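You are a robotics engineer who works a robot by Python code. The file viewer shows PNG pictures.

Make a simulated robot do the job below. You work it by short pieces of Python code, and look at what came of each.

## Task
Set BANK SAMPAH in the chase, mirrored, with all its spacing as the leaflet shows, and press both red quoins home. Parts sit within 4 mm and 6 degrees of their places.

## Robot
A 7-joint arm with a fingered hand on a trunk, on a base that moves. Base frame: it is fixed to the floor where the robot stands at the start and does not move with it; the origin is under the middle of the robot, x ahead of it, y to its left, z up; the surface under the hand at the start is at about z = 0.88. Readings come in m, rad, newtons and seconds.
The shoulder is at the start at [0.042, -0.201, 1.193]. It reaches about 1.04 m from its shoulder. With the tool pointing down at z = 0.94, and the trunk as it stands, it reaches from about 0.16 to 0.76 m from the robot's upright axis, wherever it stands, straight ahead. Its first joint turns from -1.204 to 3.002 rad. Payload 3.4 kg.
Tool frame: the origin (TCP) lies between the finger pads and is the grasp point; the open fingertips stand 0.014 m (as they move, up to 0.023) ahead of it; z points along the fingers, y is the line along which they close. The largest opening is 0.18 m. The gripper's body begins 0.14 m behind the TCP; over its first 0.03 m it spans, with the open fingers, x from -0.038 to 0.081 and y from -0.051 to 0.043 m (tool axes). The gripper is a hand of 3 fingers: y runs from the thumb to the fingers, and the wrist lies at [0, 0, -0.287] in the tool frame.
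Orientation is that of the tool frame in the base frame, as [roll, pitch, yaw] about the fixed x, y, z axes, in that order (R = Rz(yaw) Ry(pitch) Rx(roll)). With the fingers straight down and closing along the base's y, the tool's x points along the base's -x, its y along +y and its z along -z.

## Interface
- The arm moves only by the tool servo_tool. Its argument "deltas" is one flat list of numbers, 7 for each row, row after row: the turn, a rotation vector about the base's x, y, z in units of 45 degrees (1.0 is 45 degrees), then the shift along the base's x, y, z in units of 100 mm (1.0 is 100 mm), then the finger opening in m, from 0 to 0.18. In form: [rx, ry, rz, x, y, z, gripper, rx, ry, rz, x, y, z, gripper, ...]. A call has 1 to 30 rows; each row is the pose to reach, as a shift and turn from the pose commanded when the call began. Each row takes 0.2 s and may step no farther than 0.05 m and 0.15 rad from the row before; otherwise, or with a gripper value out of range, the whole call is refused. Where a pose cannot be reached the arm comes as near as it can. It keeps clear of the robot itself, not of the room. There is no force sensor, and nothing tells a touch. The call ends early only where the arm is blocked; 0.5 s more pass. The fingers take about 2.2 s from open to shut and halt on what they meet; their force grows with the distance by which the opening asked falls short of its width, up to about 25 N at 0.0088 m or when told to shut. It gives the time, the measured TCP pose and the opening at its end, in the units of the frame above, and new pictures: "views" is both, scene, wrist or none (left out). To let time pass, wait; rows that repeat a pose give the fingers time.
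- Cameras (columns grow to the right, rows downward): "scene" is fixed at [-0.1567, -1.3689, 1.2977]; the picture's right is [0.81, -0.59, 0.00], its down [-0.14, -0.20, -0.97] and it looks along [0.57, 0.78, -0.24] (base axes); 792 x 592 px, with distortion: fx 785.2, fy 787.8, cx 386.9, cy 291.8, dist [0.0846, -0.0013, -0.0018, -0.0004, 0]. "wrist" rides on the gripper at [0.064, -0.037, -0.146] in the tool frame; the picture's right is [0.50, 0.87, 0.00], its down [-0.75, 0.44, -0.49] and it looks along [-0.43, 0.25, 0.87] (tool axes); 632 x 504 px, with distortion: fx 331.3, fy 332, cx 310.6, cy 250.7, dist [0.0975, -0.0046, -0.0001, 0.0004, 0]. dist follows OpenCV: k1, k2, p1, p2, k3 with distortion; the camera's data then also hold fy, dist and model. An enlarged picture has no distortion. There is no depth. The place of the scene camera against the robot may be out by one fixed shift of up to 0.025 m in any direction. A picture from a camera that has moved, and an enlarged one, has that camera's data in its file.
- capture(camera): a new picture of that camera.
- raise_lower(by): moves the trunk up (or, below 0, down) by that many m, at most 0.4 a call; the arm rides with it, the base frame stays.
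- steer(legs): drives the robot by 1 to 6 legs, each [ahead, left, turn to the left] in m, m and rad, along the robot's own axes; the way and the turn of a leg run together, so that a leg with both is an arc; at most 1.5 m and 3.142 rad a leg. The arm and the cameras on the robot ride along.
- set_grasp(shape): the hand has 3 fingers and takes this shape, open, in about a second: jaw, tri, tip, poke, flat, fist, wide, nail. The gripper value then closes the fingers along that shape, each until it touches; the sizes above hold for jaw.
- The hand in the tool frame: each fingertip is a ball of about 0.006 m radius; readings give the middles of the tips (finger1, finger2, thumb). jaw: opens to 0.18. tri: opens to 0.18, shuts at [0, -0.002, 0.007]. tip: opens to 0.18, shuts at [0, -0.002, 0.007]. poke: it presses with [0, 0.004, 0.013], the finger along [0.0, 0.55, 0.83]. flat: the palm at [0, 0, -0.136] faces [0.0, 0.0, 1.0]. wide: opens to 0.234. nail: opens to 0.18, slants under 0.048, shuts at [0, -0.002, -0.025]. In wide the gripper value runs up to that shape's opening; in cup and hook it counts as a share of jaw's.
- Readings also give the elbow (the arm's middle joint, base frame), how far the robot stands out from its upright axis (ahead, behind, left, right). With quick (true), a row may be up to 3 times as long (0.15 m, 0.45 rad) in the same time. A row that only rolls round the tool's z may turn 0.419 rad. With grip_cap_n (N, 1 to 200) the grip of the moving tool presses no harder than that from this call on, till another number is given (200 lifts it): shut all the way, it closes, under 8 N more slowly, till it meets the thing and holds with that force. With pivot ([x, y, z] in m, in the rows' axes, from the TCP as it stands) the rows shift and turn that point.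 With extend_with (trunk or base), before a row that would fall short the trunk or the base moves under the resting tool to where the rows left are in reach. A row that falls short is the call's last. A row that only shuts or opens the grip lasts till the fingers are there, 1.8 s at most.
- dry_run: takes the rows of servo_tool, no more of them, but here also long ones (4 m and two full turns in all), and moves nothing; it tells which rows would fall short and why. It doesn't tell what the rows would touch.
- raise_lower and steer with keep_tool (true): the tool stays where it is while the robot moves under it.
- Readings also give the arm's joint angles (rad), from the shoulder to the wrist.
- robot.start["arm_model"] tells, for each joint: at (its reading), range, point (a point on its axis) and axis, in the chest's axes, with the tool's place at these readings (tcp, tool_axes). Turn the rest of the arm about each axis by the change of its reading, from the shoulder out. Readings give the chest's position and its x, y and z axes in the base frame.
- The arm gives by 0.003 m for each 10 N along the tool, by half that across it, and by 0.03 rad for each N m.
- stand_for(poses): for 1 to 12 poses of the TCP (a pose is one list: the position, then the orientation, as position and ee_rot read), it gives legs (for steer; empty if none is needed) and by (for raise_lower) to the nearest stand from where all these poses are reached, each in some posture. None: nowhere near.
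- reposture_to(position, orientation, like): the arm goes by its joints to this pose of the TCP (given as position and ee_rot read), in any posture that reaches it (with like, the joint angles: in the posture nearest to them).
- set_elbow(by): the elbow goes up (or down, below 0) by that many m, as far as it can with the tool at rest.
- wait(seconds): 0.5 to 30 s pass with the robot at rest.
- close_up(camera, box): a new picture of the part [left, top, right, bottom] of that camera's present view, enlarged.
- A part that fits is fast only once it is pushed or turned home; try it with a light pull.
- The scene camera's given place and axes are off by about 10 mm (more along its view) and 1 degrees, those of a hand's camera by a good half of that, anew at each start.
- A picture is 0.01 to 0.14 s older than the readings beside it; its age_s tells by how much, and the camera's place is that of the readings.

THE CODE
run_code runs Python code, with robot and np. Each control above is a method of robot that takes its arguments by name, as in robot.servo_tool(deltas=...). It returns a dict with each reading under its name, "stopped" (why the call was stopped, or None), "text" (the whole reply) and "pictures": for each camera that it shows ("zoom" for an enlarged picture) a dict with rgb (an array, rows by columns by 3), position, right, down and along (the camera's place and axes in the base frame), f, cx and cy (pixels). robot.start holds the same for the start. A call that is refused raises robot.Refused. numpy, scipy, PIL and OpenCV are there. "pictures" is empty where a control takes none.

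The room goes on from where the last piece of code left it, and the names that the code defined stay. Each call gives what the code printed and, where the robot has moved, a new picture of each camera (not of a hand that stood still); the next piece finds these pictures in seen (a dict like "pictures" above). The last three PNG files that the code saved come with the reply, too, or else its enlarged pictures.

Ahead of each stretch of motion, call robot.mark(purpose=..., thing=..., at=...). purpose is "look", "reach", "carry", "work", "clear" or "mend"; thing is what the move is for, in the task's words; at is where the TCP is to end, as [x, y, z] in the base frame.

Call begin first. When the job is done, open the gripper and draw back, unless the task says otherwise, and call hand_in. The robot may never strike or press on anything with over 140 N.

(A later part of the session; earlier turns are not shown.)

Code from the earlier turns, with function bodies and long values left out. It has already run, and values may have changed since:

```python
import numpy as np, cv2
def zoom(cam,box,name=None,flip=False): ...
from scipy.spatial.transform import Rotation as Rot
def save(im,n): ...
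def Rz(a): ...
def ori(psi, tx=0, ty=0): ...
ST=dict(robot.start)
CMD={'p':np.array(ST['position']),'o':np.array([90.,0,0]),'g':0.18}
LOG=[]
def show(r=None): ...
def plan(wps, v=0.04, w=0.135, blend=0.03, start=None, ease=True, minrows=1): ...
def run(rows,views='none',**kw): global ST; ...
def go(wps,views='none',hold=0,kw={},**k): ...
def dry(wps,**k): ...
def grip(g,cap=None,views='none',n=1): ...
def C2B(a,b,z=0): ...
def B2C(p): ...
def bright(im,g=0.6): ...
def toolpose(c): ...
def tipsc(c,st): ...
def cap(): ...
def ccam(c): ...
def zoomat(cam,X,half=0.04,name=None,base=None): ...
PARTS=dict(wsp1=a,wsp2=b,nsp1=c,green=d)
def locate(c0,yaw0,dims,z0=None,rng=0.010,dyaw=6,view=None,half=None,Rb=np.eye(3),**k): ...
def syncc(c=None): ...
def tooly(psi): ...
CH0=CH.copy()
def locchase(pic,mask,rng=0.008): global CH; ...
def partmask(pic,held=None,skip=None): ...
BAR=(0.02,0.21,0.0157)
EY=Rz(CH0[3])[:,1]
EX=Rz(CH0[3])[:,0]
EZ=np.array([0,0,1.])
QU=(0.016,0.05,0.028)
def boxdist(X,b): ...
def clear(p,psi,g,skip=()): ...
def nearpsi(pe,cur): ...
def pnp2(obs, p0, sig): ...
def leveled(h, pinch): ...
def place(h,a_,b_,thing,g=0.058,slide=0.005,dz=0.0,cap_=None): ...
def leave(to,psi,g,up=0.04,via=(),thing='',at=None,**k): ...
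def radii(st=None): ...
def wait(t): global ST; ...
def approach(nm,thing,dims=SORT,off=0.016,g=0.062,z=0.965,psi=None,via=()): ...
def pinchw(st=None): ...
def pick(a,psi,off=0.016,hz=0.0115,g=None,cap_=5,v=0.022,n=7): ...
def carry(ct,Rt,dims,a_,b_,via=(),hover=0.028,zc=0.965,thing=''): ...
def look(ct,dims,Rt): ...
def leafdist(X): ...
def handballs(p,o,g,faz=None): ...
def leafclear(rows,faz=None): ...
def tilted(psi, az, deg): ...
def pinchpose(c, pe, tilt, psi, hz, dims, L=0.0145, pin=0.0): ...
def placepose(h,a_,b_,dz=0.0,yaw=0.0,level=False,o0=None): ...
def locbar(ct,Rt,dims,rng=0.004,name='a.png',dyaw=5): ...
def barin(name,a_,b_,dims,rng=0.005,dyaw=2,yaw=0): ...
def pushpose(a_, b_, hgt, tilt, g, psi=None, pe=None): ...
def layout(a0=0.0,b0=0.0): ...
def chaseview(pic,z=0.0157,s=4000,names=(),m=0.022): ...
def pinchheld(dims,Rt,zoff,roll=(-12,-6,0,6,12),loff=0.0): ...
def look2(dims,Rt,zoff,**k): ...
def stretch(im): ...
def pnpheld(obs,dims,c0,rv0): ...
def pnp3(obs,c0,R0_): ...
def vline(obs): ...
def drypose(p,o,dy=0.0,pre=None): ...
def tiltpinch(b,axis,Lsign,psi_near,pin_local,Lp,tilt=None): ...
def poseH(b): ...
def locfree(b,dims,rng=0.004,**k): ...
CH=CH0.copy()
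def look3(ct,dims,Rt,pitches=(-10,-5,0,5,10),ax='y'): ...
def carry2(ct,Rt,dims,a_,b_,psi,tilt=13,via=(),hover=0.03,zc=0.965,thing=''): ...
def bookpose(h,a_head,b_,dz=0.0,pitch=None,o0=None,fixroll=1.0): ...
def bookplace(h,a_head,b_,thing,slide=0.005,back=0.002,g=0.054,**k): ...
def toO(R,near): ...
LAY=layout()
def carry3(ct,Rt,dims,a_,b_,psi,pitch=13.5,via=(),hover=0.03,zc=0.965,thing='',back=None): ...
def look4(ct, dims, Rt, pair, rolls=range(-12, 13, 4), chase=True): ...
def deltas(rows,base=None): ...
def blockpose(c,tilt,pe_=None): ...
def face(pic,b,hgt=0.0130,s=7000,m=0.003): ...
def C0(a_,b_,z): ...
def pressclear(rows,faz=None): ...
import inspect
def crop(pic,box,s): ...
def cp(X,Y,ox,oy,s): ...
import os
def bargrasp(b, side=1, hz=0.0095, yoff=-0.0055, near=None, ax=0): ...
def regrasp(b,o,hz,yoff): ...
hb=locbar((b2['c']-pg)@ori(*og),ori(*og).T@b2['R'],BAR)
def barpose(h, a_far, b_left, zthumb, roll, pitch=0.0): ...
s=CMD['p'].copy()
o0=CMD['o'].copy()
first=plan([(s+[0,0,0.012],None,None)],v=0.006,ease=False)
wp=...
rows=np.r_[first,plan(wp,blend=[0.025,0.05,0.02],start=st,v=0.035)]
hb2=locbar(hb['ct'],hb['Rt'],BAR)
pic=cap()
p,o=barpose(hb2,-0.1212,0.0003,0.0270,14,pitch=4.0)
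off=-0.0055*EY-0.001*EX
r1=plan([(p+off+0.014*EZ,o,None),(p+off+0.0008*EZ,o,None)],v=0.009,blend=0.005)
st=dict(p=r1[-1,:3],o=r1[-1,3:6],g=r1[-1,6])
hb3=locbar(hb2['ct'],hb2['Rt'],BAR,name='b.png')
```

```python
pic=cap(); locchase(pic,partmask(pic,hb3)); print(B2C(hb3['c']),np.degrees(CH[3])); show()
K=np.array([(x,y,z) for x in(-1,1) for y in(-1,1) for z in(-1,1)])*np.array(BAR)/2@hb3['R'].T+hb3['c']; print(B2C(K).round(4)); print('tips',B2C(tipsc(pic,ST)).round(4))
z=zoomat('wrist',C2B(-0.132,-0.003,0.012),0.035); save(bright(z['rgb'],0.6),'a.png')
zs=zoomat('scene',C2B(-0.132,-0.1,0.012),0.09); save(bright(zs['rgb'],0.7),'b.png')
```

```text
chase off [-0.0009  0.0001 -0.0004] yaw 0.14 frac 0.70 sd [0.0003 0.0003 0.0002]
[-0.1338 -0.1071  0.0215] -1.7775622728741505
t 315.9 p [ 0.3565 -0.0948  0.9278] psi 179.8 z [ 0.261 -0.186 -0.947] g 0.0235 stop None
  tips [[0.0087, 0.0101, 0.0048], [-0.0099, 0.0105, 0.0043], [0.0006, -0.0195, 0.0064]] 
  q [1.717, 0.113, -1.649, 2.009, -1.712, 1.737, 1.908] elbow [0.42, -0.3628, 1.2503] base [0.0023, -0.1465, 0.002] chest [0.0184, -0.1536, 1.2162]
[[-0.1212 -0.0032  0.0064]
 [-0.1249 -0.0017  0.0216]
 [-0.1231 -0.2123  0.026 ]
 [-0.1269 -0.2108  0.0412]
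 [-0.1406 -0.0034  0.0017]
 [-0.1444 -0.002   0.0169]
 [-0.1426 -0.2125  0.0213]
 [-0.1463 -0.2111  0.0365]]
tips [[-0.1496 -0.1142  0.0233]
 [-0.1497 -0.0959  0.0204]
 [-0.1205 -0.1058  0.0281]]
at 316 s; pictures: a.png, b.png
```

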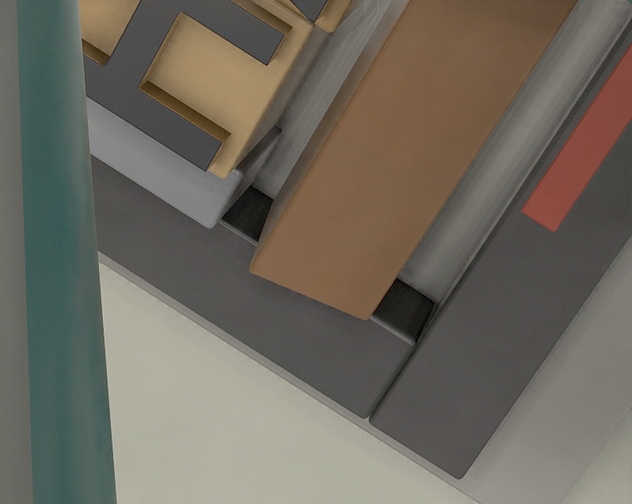

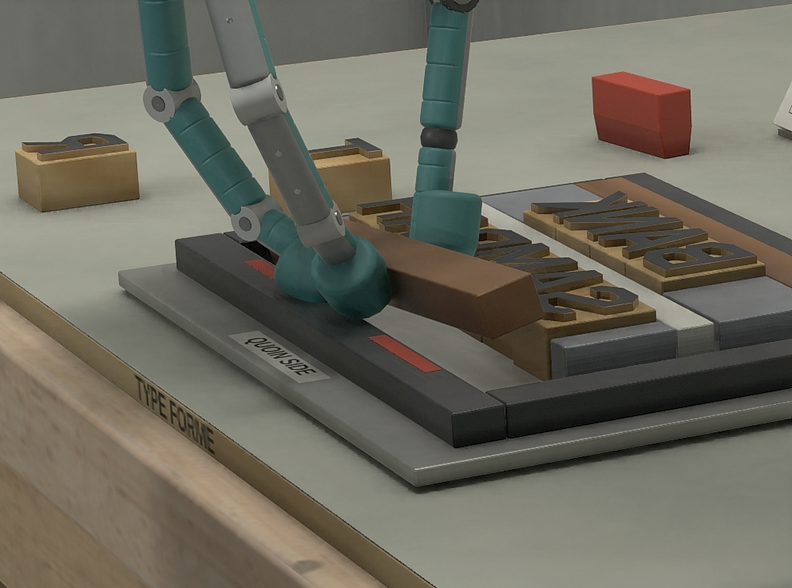

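```python
p0,_=syncc(); o=toO(CMD['R'],178); CMD['o']=o
p=p0+0.0022*EY+0.0008*EX-0.0005*EZ
run(np.array([np.r_[p0+0.6*(p-p0),o,CMD['g']],np.r_[p,o,CMD['g']]])); print('moved',toolpose(cap())[0]-p0)
robot.mark(purpose='clear',thing='second brown bar',at=[float(x) for x in p])
grip(0.046,None,'both',n=2); show()
pic=cap(); locchase(pic,partmask(pic,dict(c=C2B(-0.131,-0.106,0.008),R=Rz(CH[3]),dims=BAR)))
f=barin('bar2',-0.131,-0.106,BAR)
```

```text
moved [ 0.0014 -0.0003  0.0003]
t 319.5 p [ 0.3621 -0.0937  0.9313] psi 178.6 z [ 0.26  -0.183 -0.948] g 0.0472 stop None
  tips [[0.0265, 0.0149, 0.0068], [-0.0265, 0.0144, 0.0081], [0.0009, -0.0317, 0.0081]] 
  q [1.719, 0.11, -1.644, 1.991, -1.71, 1.74, 1.913] elbow [0.4207, -0.3596, 1.2507] base [0.0024, -0.1464, 0.002] chest [0.0192, -0.1548, 1.2159]
chase off [ 0.0006  0.0004 -0.0004] yaw 0.13 frac 0.73 sd [0.0003 0.0003 0.0002]
bar2 a -131.4 b -106.1 yaw -1.10  | head -121.4 foot -141.4 left -1.1 right -211.1 frac 0.90
at 320 s; pictures: scene, wrist, a.png
```

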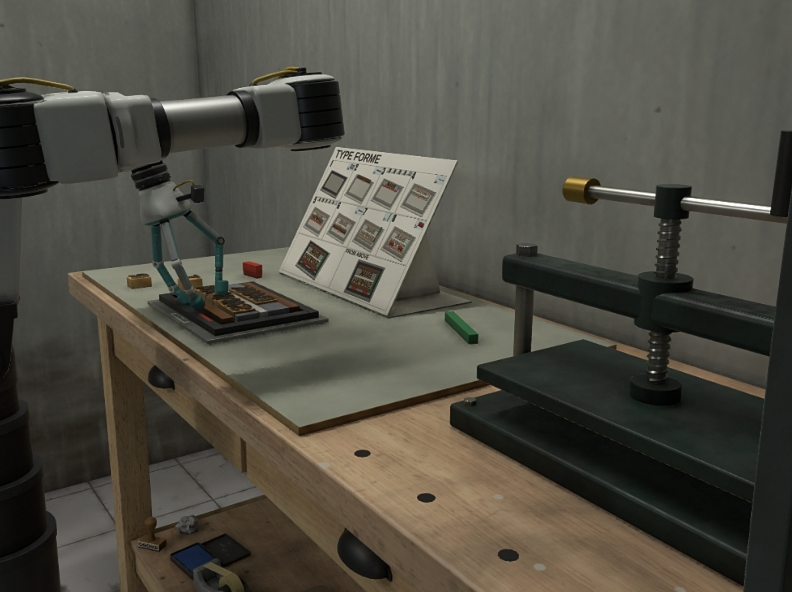

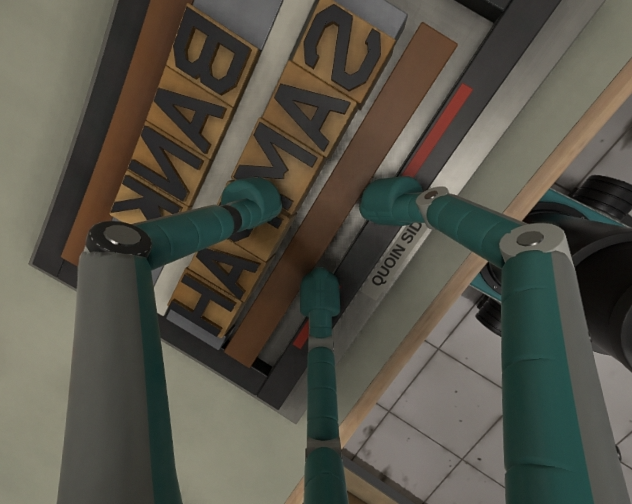

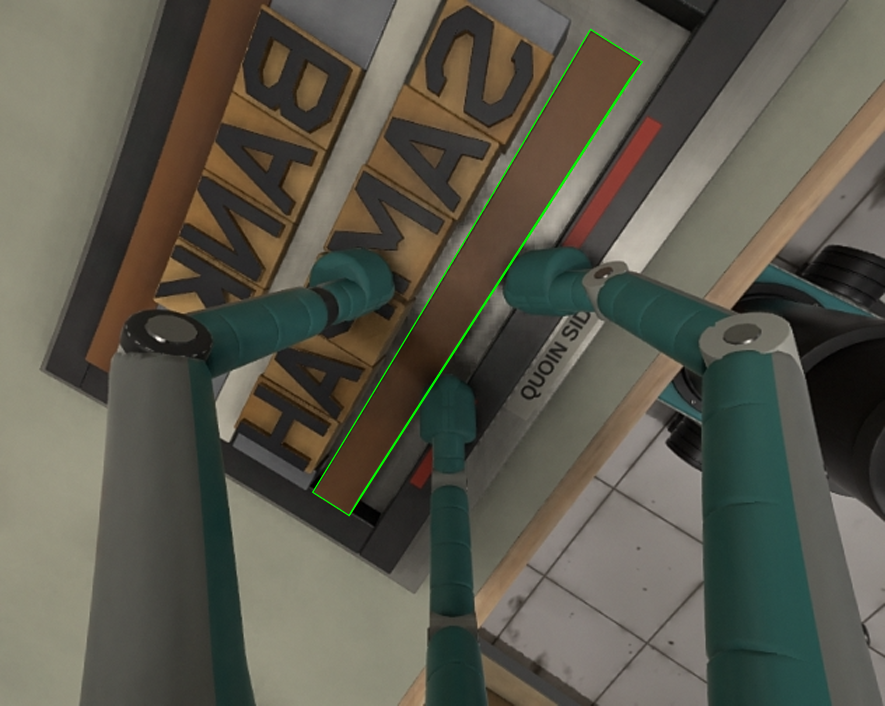

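```python
syncc(); CMD['o']=toO(CMD['R'],178); print('tips now',B2C(tipsc(cap(),ST)).round(4))
W_=[pushpose(a_,-0.106,z_,18,0.085) for a_,z_ in[(-0.1535,0.0235),(-0.1505,0.0195),(-0.146,0.0165),(-0.142,0.0148),(-0.1380,0.0138)]]
robot.mark(purpose='work',thing='second brown bar',at=[float(x) for x in W_[-1][0]])
r1=plan(W_[:1],v=0.012,w=0.09,minrows=4); run(r1); print('tips',B2C(tipsc(cap(),ST)).round(4))
syncc(); go(W_[1:],v=0.004,blend=0.002,views='both'); print('tips',B2C(tipsc(cap(),ST)).round(4)); show()
pic=cap(); locchase(pic,partmask(pic,dict(c=C2B(-0.125,-0.106,0.008),R=Rz(CH[3]),dims=BAR),skip='bar2'))
f=barin('bar2',-0.125,-0.106,BAR); save(chaseview(pic,0.0157,names=list(LAY)[:17]),'b.png')
```

```text
tips now [[-0.1504 -0.1309  0.0251]
 [-0.1475 -0.0789  0.015 ]
 [-0.1042 -0.1055  0.0321]]
tips [[-0.1574 -0.1418  0.0192]
 [-0.1761 -0.0461  0.0151]
 [-0.0859 -0.0998  0.0417]]
tips [[-0.1444 -0.1469  0.018 ]
 [-0.1611 -0.0658  0.0152]
 [-0.0776 -0.1021  0.0391]]
t 323.2 p [ 0.3723 -0.0933  0.932 ] psi 180.4 z [ 0.286  0.001 -0.958] g 0.086 stop None
  tips [[0.042, 0.0213, 0.0076], [-0.0397, 0.0351, 0.0063], [-0.0002, -0.0503, 0.0068]] 
  q [1.696, 0.284, -1.606, 2.122, -1.799, 1.599, 1.831] elbow [0.4135, -0.4262, 1.2409] base [-0.0002, -0.1443, 0.001] chest [0.0152, -0.1488, 1.2157]
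chase off [-0.003  -0.0035 -0.0003] yaw -0.54 frac 0.24 sd [0.0004 0.0005 0.0003]
bar2 a -124.2 b -105.1 yaw -1.62  | head -114.2 foot -134.2 left -0.1 right -210.1 frac 0.45
at 323 s; pictures: scene, wrist, a.png, b.png
```

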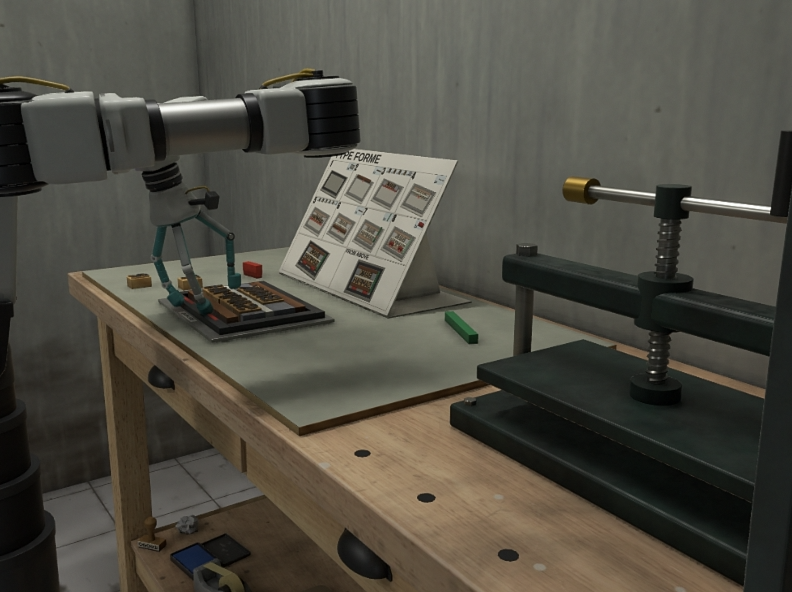

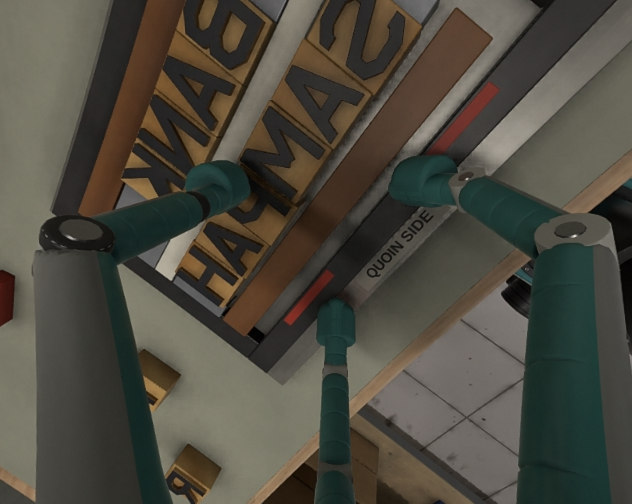

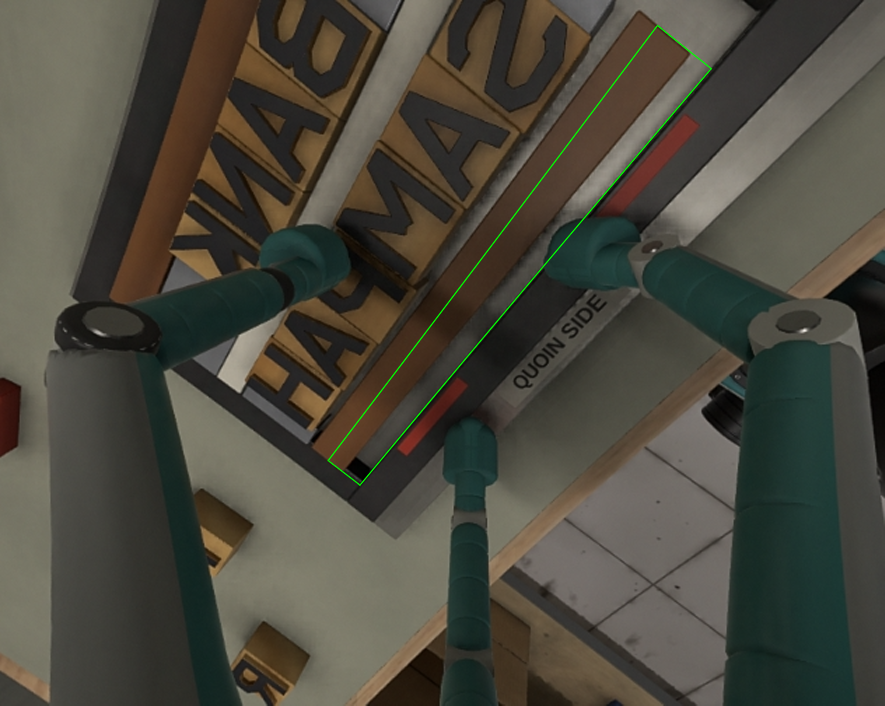

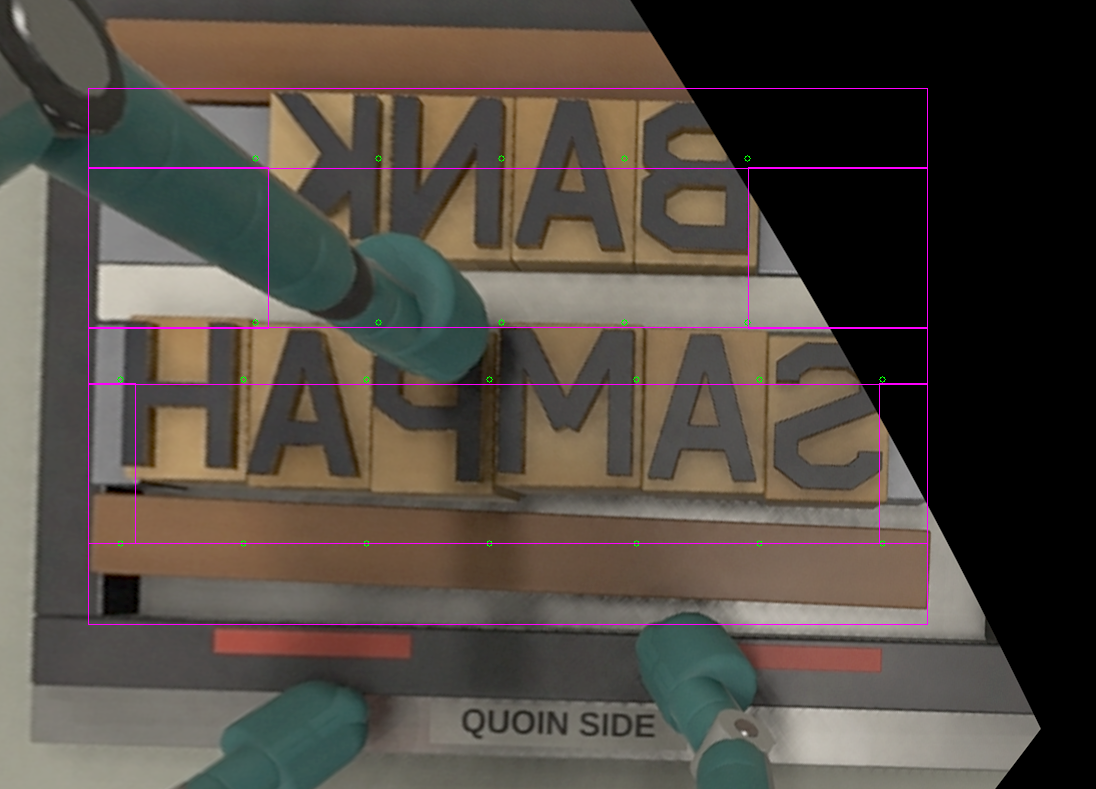

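```python
print(LOG[-2]['text']); print(LOG[-1]['text'])
CH_old=CH0.copy()
CH0[:3]=CH[:3]+0.0175*EX-0.003*EY; CH0[2]=CH_old[2]; CH0[3]=CH[3]-np.radians(1.2); CH=CH0.copy()
for it in range(2):
    locchase(pic,partmask(pic,dict(c=C2B(-0.131,-0.106,0.008),R=Rz(CH[3]),dims=BAR),skip='bar2'),rng=0.004); CH0[[0,1,3]]=CH[[0,1,3]]
print(CH0,CH0[:3]-CH_old[:3],np.degrees(CH0[3]-CH_old[3]))
f=barin('bar2',-0.131,-0.106,BAR); save(locchase.im,'a.png'); save(chaseview(pic,0.0157,names=list(LAY)[:17]),'b.png')
print('tips',B2C(tipsc(cap(),ST)).round(4))
zs=zoomat('scene',C2B(-0.132,-0.1,0.012),0.09); save(bright(zs['rgb'],0.7),'c.png')
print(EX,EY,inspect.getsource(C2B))
```

```text
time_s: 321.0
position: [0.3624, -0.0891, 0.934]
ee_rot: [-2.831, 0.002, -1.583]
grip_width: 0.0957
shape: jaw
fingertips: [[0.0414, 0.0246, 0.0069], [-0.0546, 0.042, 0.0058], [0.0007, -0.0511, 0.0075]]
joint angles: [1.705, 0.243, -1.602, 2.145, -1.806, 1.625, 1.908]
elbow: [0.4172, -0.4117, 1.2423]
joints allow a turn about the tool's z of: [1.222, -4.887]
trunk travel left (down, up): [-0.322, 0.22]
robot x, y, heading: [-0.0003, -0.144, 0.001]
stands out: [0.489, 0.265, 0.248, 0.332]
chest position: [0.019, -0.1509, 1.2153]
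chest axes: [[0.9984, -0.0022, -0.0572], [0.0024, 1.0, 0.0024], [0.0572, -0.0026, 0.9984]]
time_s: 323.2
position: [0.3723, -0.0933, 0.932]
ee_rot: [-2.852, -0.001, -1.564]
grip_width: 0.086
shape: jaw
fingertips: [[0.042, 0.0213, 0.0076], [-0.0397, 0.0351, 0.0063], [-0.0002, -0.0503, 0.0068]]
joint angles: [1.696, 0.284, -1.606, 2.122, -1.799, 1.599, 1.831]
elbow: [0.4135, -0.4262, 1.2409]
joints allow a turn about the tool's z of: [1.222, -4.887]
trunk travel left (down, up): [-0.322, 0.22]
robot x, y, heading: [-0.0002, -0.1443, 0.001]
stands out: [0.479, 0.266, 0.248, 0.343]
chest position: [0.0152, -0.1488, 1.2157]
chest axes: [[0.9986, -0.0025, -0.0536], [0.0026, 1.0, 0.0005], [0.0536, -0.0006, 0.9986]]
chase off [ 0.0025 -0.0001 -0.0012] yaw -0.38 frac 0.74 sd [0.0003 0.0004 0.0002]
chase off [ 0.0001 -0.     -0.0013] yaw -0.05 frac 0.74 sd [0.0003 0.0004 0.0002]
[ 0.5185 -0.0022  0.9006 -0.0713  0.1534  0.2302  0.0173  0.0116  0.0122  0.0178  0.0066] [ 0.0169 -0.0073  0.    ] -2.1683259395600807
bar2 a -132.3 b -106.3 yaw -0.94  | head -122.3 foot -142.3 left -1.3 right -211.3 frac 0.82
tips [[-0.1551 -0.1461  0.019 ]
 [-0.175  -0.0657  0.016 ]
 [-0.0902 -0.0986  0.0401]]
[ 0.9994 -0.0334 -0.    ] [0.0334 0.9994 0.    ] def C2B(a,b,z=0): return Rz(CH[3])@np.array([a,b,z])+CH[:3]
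at 323 s; pictures: a.png, b.png, c.png
```

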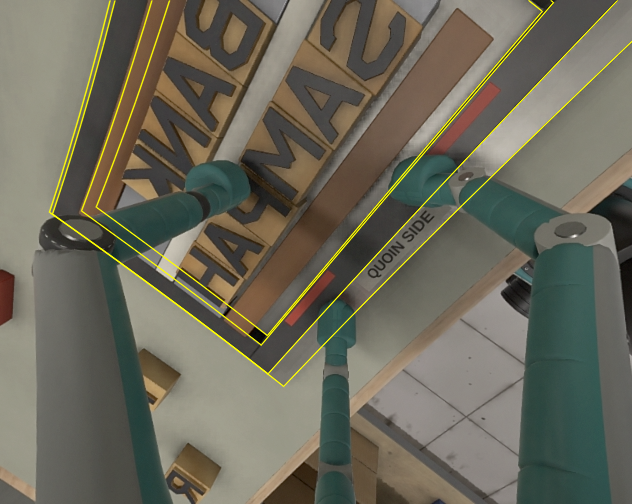

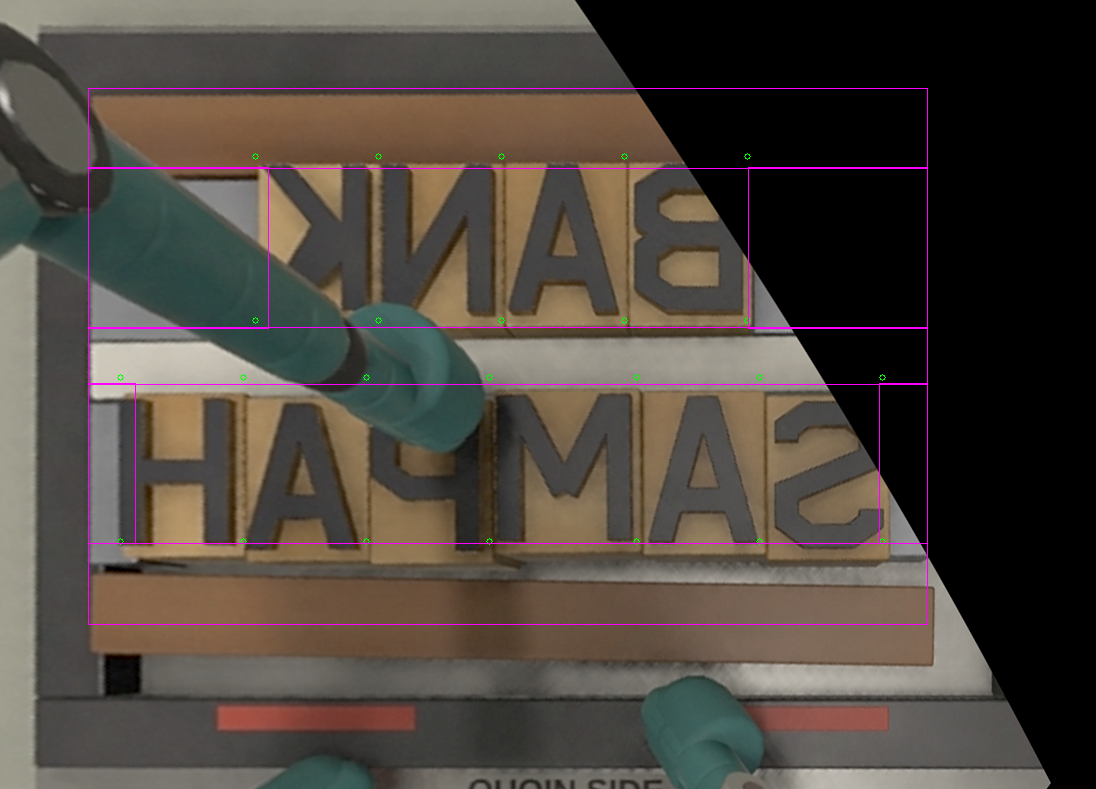

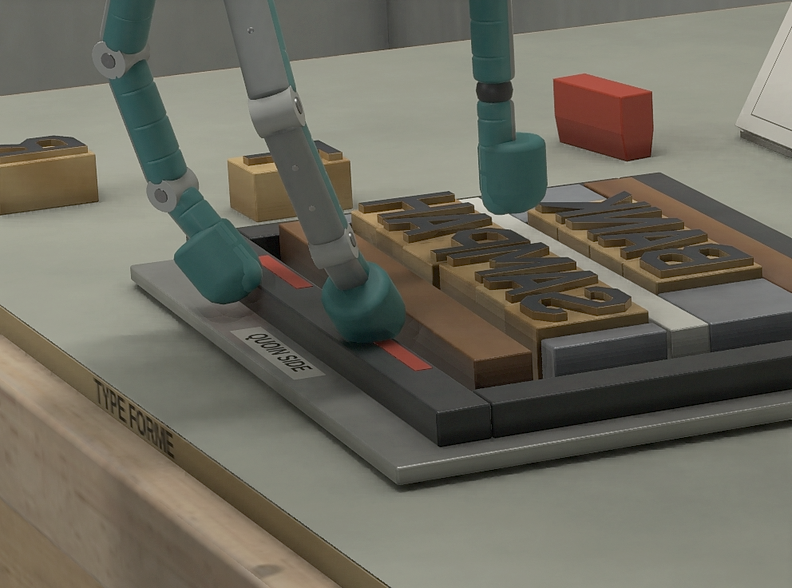

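```python
EX=Rz(CH0[3])[:,0]; EY=Rz(CH0[3])[:,1]
s,_=syncc(); CMD['o']=toO(CMD['R'],178)
W0_=pushpose(-0.1515,-0.110,0.0235,18,0.085)
robot.mark(purpose='mend',thing='second brown bar',at=[float(x) for x in W0_[0]])
go([(s-0.009*EX+0.003*EZ,None,None),(s-0.010*EX+0.014*EZ,W0_[1],None),W0_],v=0.008,blend=0.004,views='both'); show()
pic=cap(); locchase(pic,partmask(pic,dict(c=C2B(-0.131,-0.106,0.008),R=Rz(CH[3]),dims=BAR),skip='bar2'),rng=0.004)
f=barin('bar2',-0.132,-0.106,BAR); print('tips',B2C(tipsc(pic,ST)).round(4))
```

```text
t 325.2 p [ 0.3907 -0.1036  0.9368] psi 174.0 z [ 0.33  -0.03  -0.944] g 0.0854 stop None
  tips [[0.0421, 0.0251, 0.0063], [-0.0424, 0.0243, 0.0069], [-0.0007, -0.0493, 0.0066]] 
  q [1.709, 0.284, -1.606, 2.115, -1.827, 1.639, 1.927] elbow [0.4108, -0.4271, 1.2462] base [-0.0002, -0.1443, 0.001] chest [0.0196, -0.1511, 1.2147]
chase off [ 0.0023  0.0002 -0.0008] yaw -0.22 frac 0.77 sd [0.0003 0.0004 0.0002]
bar2 a -129.5 b -107.4 yaw -0.90  | head -119.5 foot -139.5 left -2.4 right -212.4 frac 0.68
tips [[-0.144  -0.153   0.0219]
 [-0.1405 -0.0685  0.0219]
 [-0.0725 -0.1123  0.0465]]
at 325 s; pictures: scene, wrist, a.png
```

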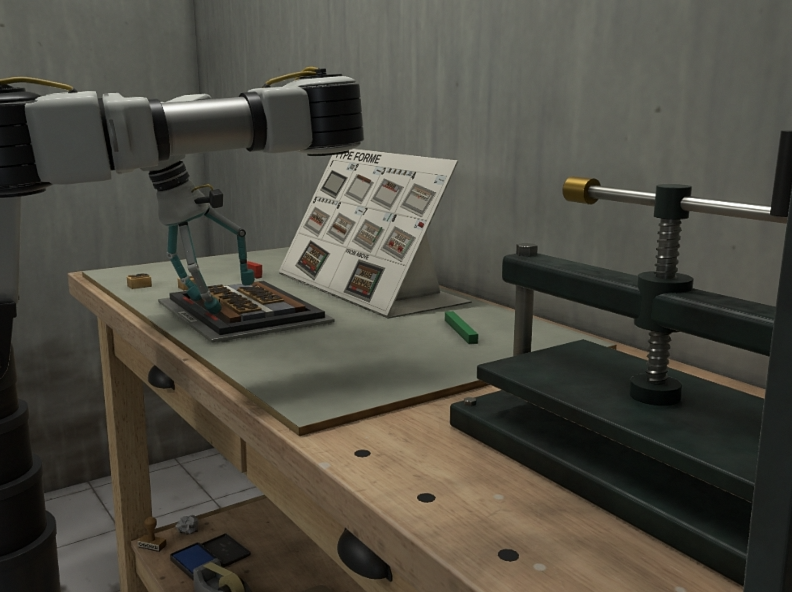

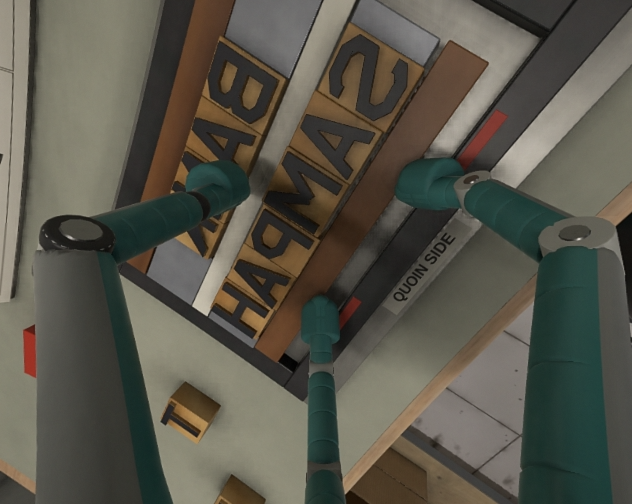

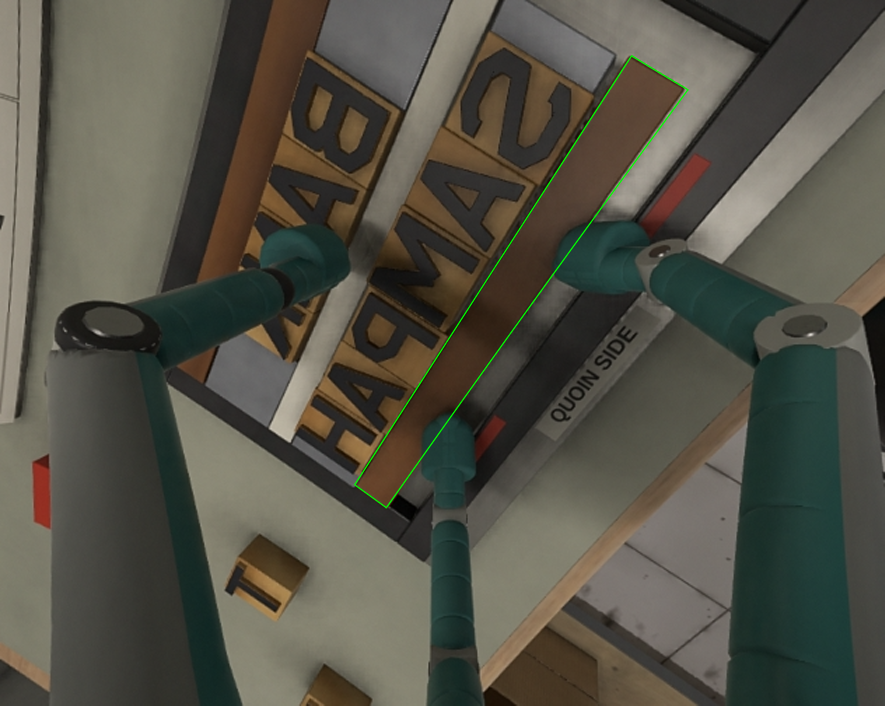

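```python
CH0[[0,1,3]]=CH[[0,1,3]]; EX=Rz(CH0[3])[:,0]; EY=Rz(CH0[3])[:,1]
syncc(); CMD['o']=toO(CMD['R'],178)
W_=[pushpose(a_,b_,z_,18,0.085) for a_,b_,z_ in[(-0.1470,-0.111,0.0220),(-0.1462,-0.111,0.0160),(-0.1440,-0.1105,0.0148),(-0.1392,-0.1075,0.0140)]]
robot.mark(purpose='work',thing='second brown bar',at=[float(x) for x in W_[-1][0]])
go(W_,v=0.004,blend=0.002,views='both'); show()
pic=cap(); locchase(pic,partmask(pic,dict(c=C2B(-0.125,-0.106,0.008),R=Rz(CH[3]),dims=BAR),skip='bar2'),rng=0.004)
print('tips',B2C(tipsc(pic,ST)).round(4))
f=barin('bar2',-0.125,-0.106,BAR); save(chaseview(pic,0.0157,names=list(LAY)[:17]),'b.png')
```

```text
t 327.2 p [ 0.3915 -0.1015  0.9343] psi 175.5 z [ 0.307 -0.004 -0.952] g 0.0848 stop None
  tips [[0.0424, 0.0265, 0.0067], [-0.039, 0.0236, 0.0061], [-0.0007, -0.0493, 0.0066]] 
  q [1.693, 0.304, -1.599, 2.1, -1.82, 1.606, 1.864] elbow [0.4123, -0.4352, 1.238] base [-0.0002, -0.1444, -0.001] chest [0.016, -0.1523, 1.2157]
chase off [-0.0016 -0.0002  0.0001] yaw 0.19 frac 0.77 sd [0.0003 0.0004 0.0002]
tips [[-0.1434 -0.1497  0.0186]
 [-0.1411 -0.0684  0.0217]
 [-0.0714 -0.1069  0.0427]]
bar2 a -127.6 b -107.1 yaw 0.01  | head -117.6 foot -137.6 left -2.1 right -212.1 frac 0.84
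at 327 s; pictures: scene, wrist, a.png, b.png
```

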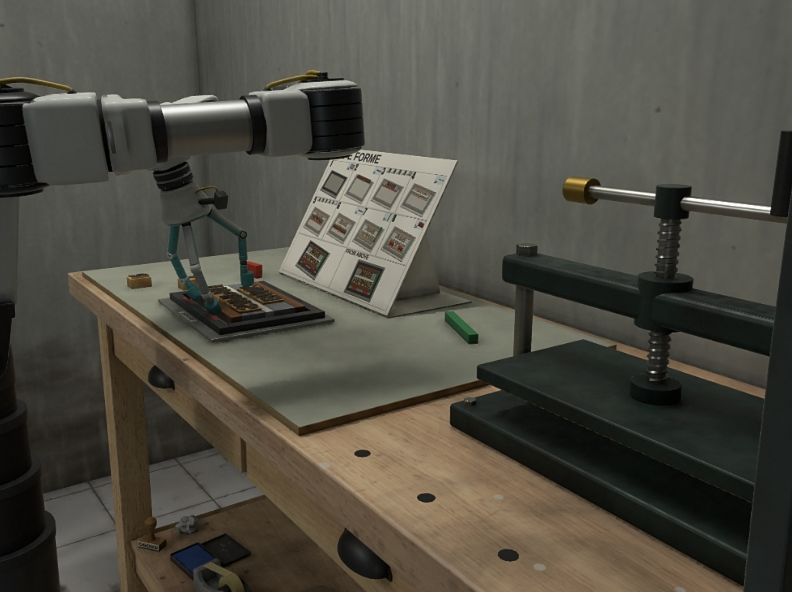

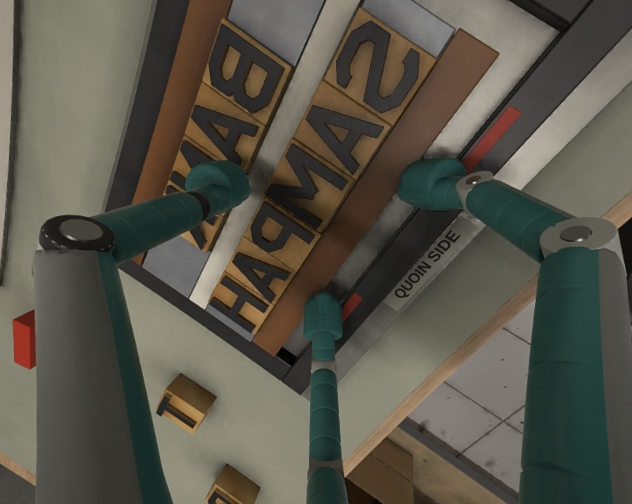

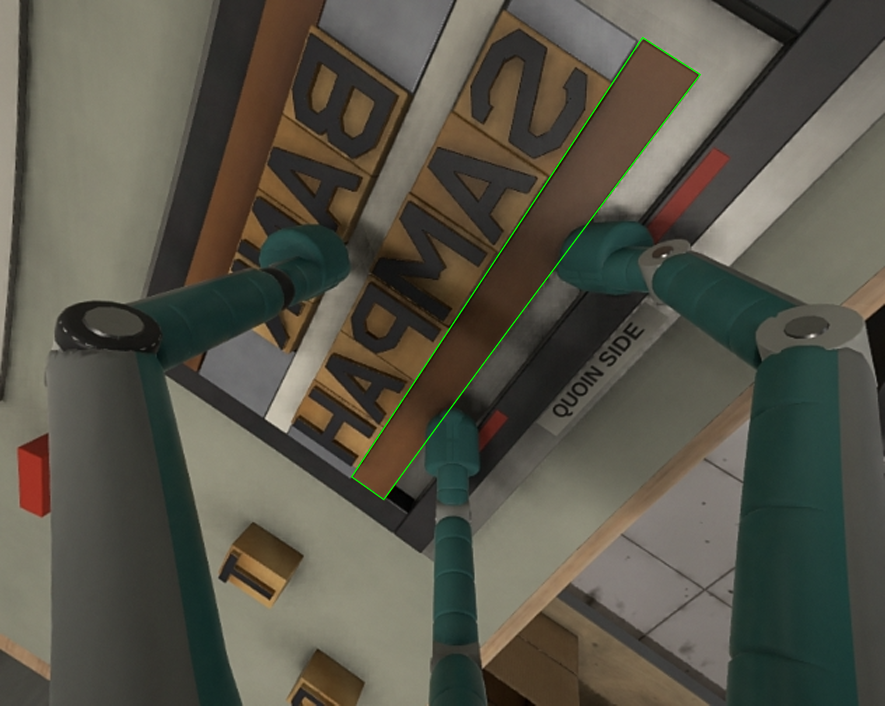

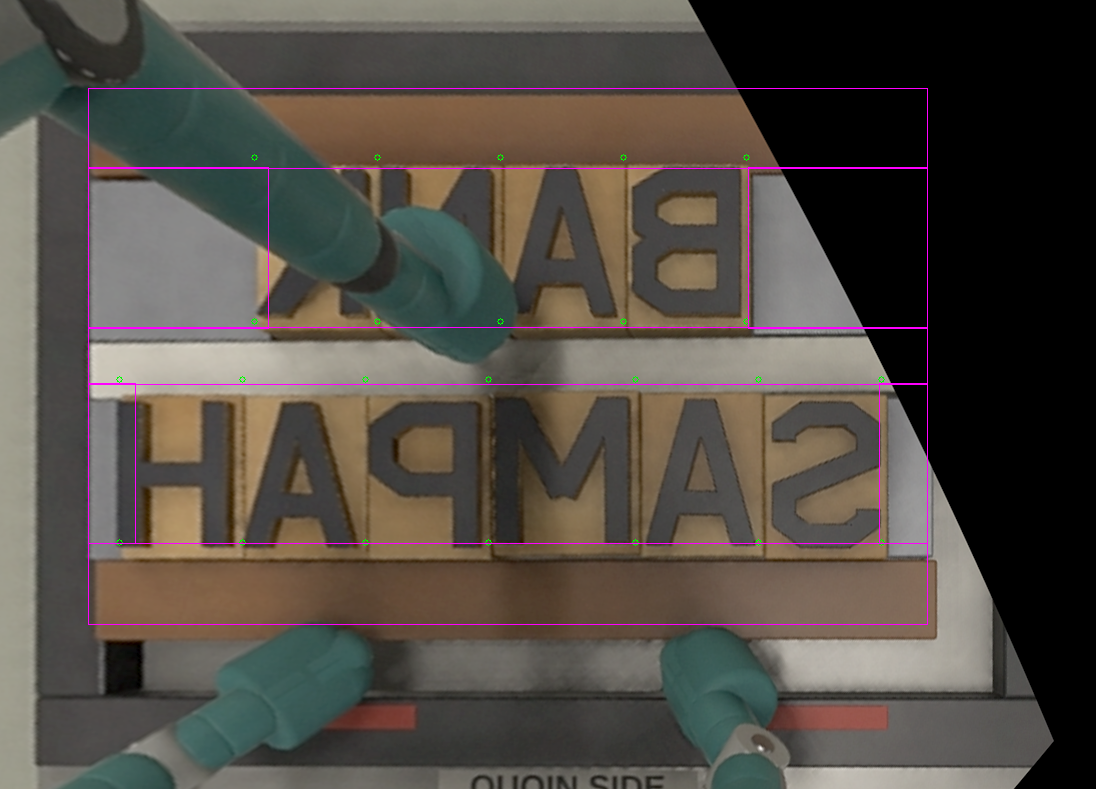

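```python
zl=zoom('scene',[335,255,395,305]); im=bright(zl['rgb'],0.7); save(im,'a.png'); print(im.shape)
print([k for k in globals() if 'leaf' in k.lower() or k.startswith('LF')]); print(os.listdir('pics')[:20],len(os.listdir('pics')))
```

```text
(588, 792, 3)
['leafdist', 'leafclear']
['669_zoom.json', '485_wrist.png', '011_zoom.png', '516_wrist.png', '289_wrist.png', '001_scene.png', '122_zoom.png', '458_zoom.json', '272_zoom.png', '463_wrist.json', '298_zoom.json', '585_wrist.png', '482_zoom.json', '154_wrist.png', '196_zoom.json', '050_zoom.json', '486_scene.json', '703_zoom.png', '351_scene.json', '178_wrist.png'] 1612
at 327 s; pictures: a.png
```

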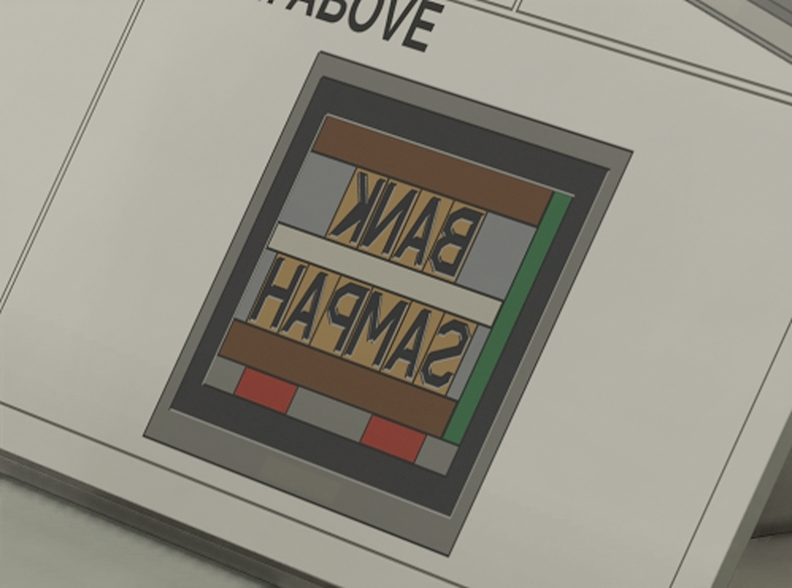

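```python
src=np.float32([(323,76),(610,170),(451,515),(169,408)]); m=0.022; s_=4000
w_=0.0175
dst=np.float32([((m-w_)*s_,(m-w_)*s_),((m+CH[5]+w_)*s_,(m-w_)*s_),((m+CH[5]+w_)*s_,(m+CH[4]+w_)*s_),((m-w_)*s_,(m+CH[4]+w_)*s_)])
Hm=cv2.getPerspectiveTransform(src,dst); w=cv2.warpPerspective(im,Hm,(1096,789),flags=cv2.INTER_CUBIC)
for n,(a_,b_,d) in LAY.items(): cv2.rectangle(w,(int((m-b_-d[1]/2)*s_),int((m-a_-d[0]/2)*s_)),(int((m-b_+d[1]/2)*s_),int((m-a_+d[0]/2)*s_)),(255,0,255),1)
cv2.rectangle(w,(88,88),(int((m+CH[5])*s_),int((m+CH[4])*s_)),(0,255,255),1)
save(w,'a.png')
```

```text
at 327 s; pictures: a.png
```

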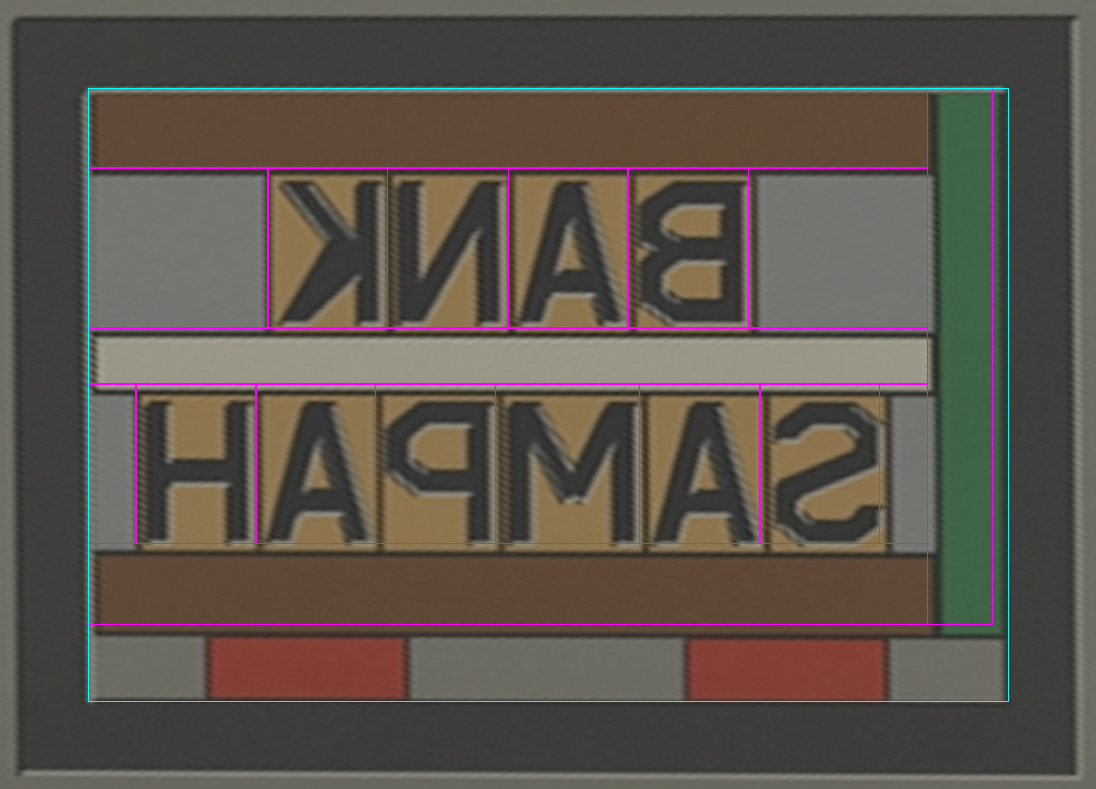

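```python
LAY0=dict(LAY)
for n,(a_,b_,d) in LAY0.items():
    da={-0.01:-0.0006,-0.04:-0.0011,-0.067:-0.0016,-0.094:-0.0020,-0.124:-0.0025}[round(a_,3)]
    db=-0.001 if d[1]>0.2 else b_*0.0095
    LAY[n]=(a_+da,b_+db,d)
LAY['green']=(-0.0685,-0.2205,(0.135,0.016,0.0157)); LAY['QL']=(-0.1451,-0.055,QU); LAY['QR']=(-0.1451,-0.175,QU)
GR=(0.135,0.016,0.0157)
gb=PARTS['green']; pg,og=bargrasp(gb,side=1,hz=0.0098,yoff=-0.0049,near=160,ax=1); print(pg,og)
s=CMD['p'].copy(); ph=pg+[0,0,0.045]
wp=[(s+[-0.003,0,0.055],CMD['o'].copy(),None),(np.array([0.53,-0.40,0.99]),og,0.048),(ph+[0,0,0.012],og,0.048),(ph,og,0.048)]
rows=plan(wp,blend=[0.025,0.08,0.012]); print(len(rows))
full=plan(wp+[(pg,og,0.048)],blend=[0.025,0.08,0.012,0.01]); leafclear(full); pressclear(full); dry(wp+[(pg,og,0.048)],blend=[0.025,0.08,0.012,0.01])
```

```text
[ 0.6671 -0.4241  0.911 ] [156.0288  -0.      -0.    ]
15
leaflet clearance (np.float64(0.037), 'finger150', array([  0.667,  -0.424,   0.911, 156.029]))
press clearance (np.float64(0.1637), 'camera', 3, array([  0.607,  -0.414,   0.978, 156.029]))
every row is in reach
fingertips at the last pose, as now bent (base frame): [[0.626, -0.454, 0.902], [0.661, -0.38, 0.903], [0.712, -0.445, 0.902]]
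at 327 s; pictures: scene, wrist
```

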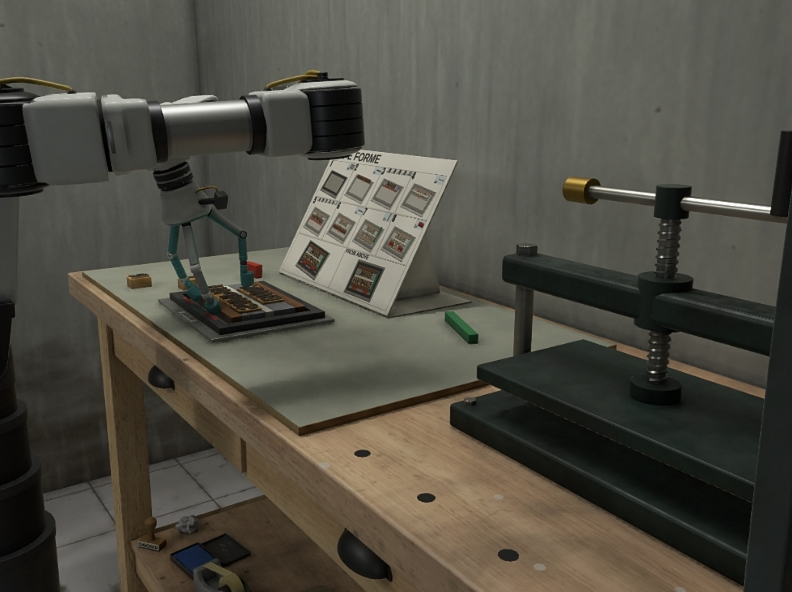

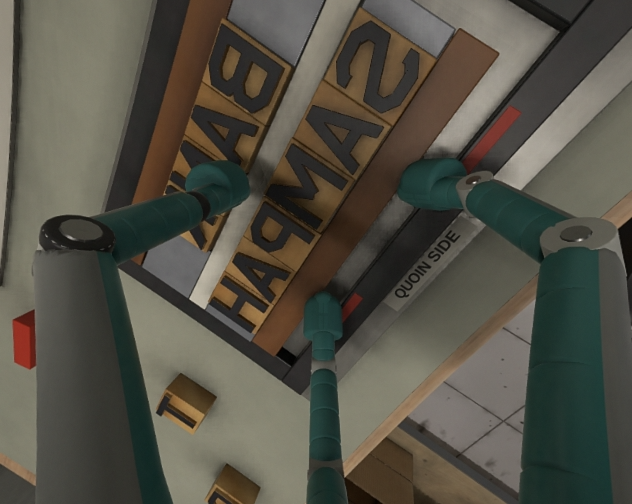

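```python
robot.mark(purpose='reach',thing='green bar',at=[float(x) for x in pg])
first=plan([(s+[-0.001,0,0.016],None,None)],v=0.008,ease=False); st=dict(p=first[-1,:3],o=first[-1,3:6],g=first[-1,6])
run(np.r_[first,plan(wp,blend=[0.02,0.08,0.012],start=st)],'both'); show()
gb=locate(gb['c'][:2],gb['yaw'],GR,rng=0.006,dyaw=2)
```

```text
t 331.4 p [ 0.6681 -0.4249  0.9546] psi 156.3 z [-0.005 -0.007 -1.   ] g 0.0471 stop None
  tips [[0.0264, 0.0154, 0.0069], [-0.0258, 0.0154, 0.0082], [-0.0006, -0.031, 0.0087]] 
  q [1.672, 0.716, -1.559, 1.086, -1.569, 1.628, 0.784] elbow [0.3445, -0.5801, 1.2295] base [-0.0001, -0.1444, -0.001] chest [0.0206, -0.153, 1.2137]
coarse 0.94 [-0.0004 -0.0028  0.    ] fit c [ 0.6709 -0.4286  0.9014] yaw 66.2 tilt [-0.  0.] dims [0.135  0.016  0.0157] frac 0.67 moved [-0.0003  0.0003 -0.0005] shifts []
at 331 s; pictures: scene, wrist, a.png
```

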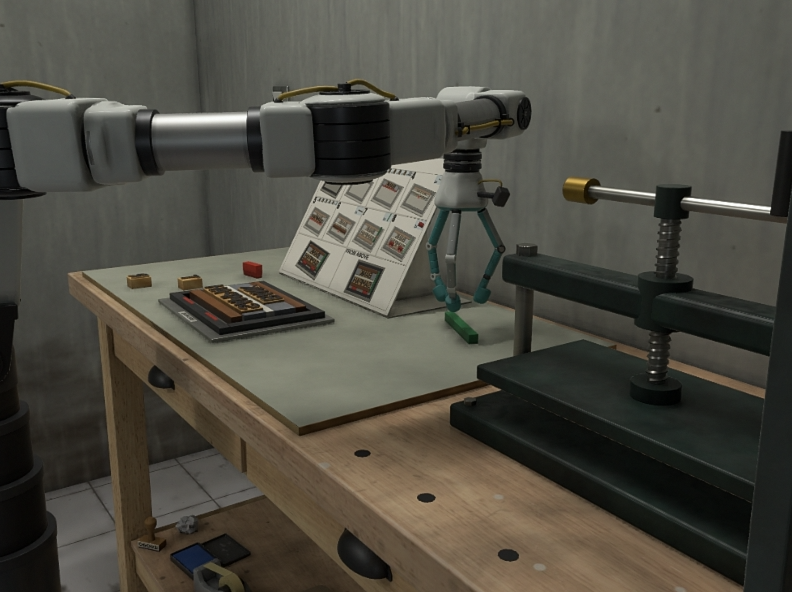

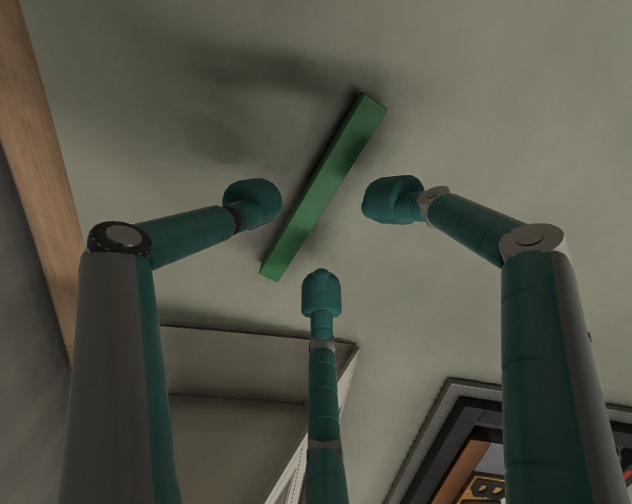

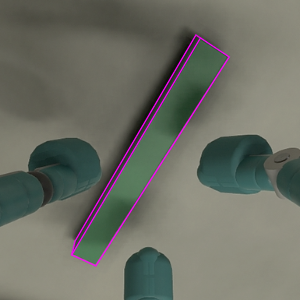

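```python
pg,og=bargrasp(gb,side=1,hz=0.0098,yoff=-0.0049,near=160,ax=1); og[1:]=0
syncc(); go([(pg+[0,0,0.02],og,0.048),(pg,og,0.048)],v=0.02,blend=0.01); print('at',toolpose(cap())[0]-pg)
grip(0.0155,6,'both',n=6); show(); print(radii())
hg=locbar((gb['c']-pg)@ori(*og),ori(*og).T@gb['R'],GR)
print('tips in bar',((tipsc(cap(),ST)-hg['c'])@hg['R']).round(4))
```

```text
at [ 0.0008  0.0015 -0.0008]
t 334.4 p [ 0.6671 -0.4253  0.9104] psi 156.2 z [ 0.     0.002 -1.   ] g 0.0218 stop None
  tips [[0.0091, 0.0086, 0.0054], [-0.0089, 0.0082, 0.0051], [0.0004, -0.0167, 0.0074]] 
  q [1.606, 0.723, -1.566, 1.098, -1.585, 1.555, 0.787] elbow [0.3452, -0.5799, 1.2059] base [-0.0002, -0.1443, 0.001] chest [0.0205, -0.1531, 1.2137]
[0.0125 0.0121 0.0167]
bar coarse 0.80 frac 0.73 in tool [ 0.0002 -0.0045  0.0095] euler(base) [ 2.4 -0.7 66.1]
tips in bar [[-0.0089  0.0132  0.0036]
 [ 0.0091  0.0128  0.0037]
 [-0.0002 -0.0122  0.0026]]
at 334 s; pictures: scene, wrist, a.png
```

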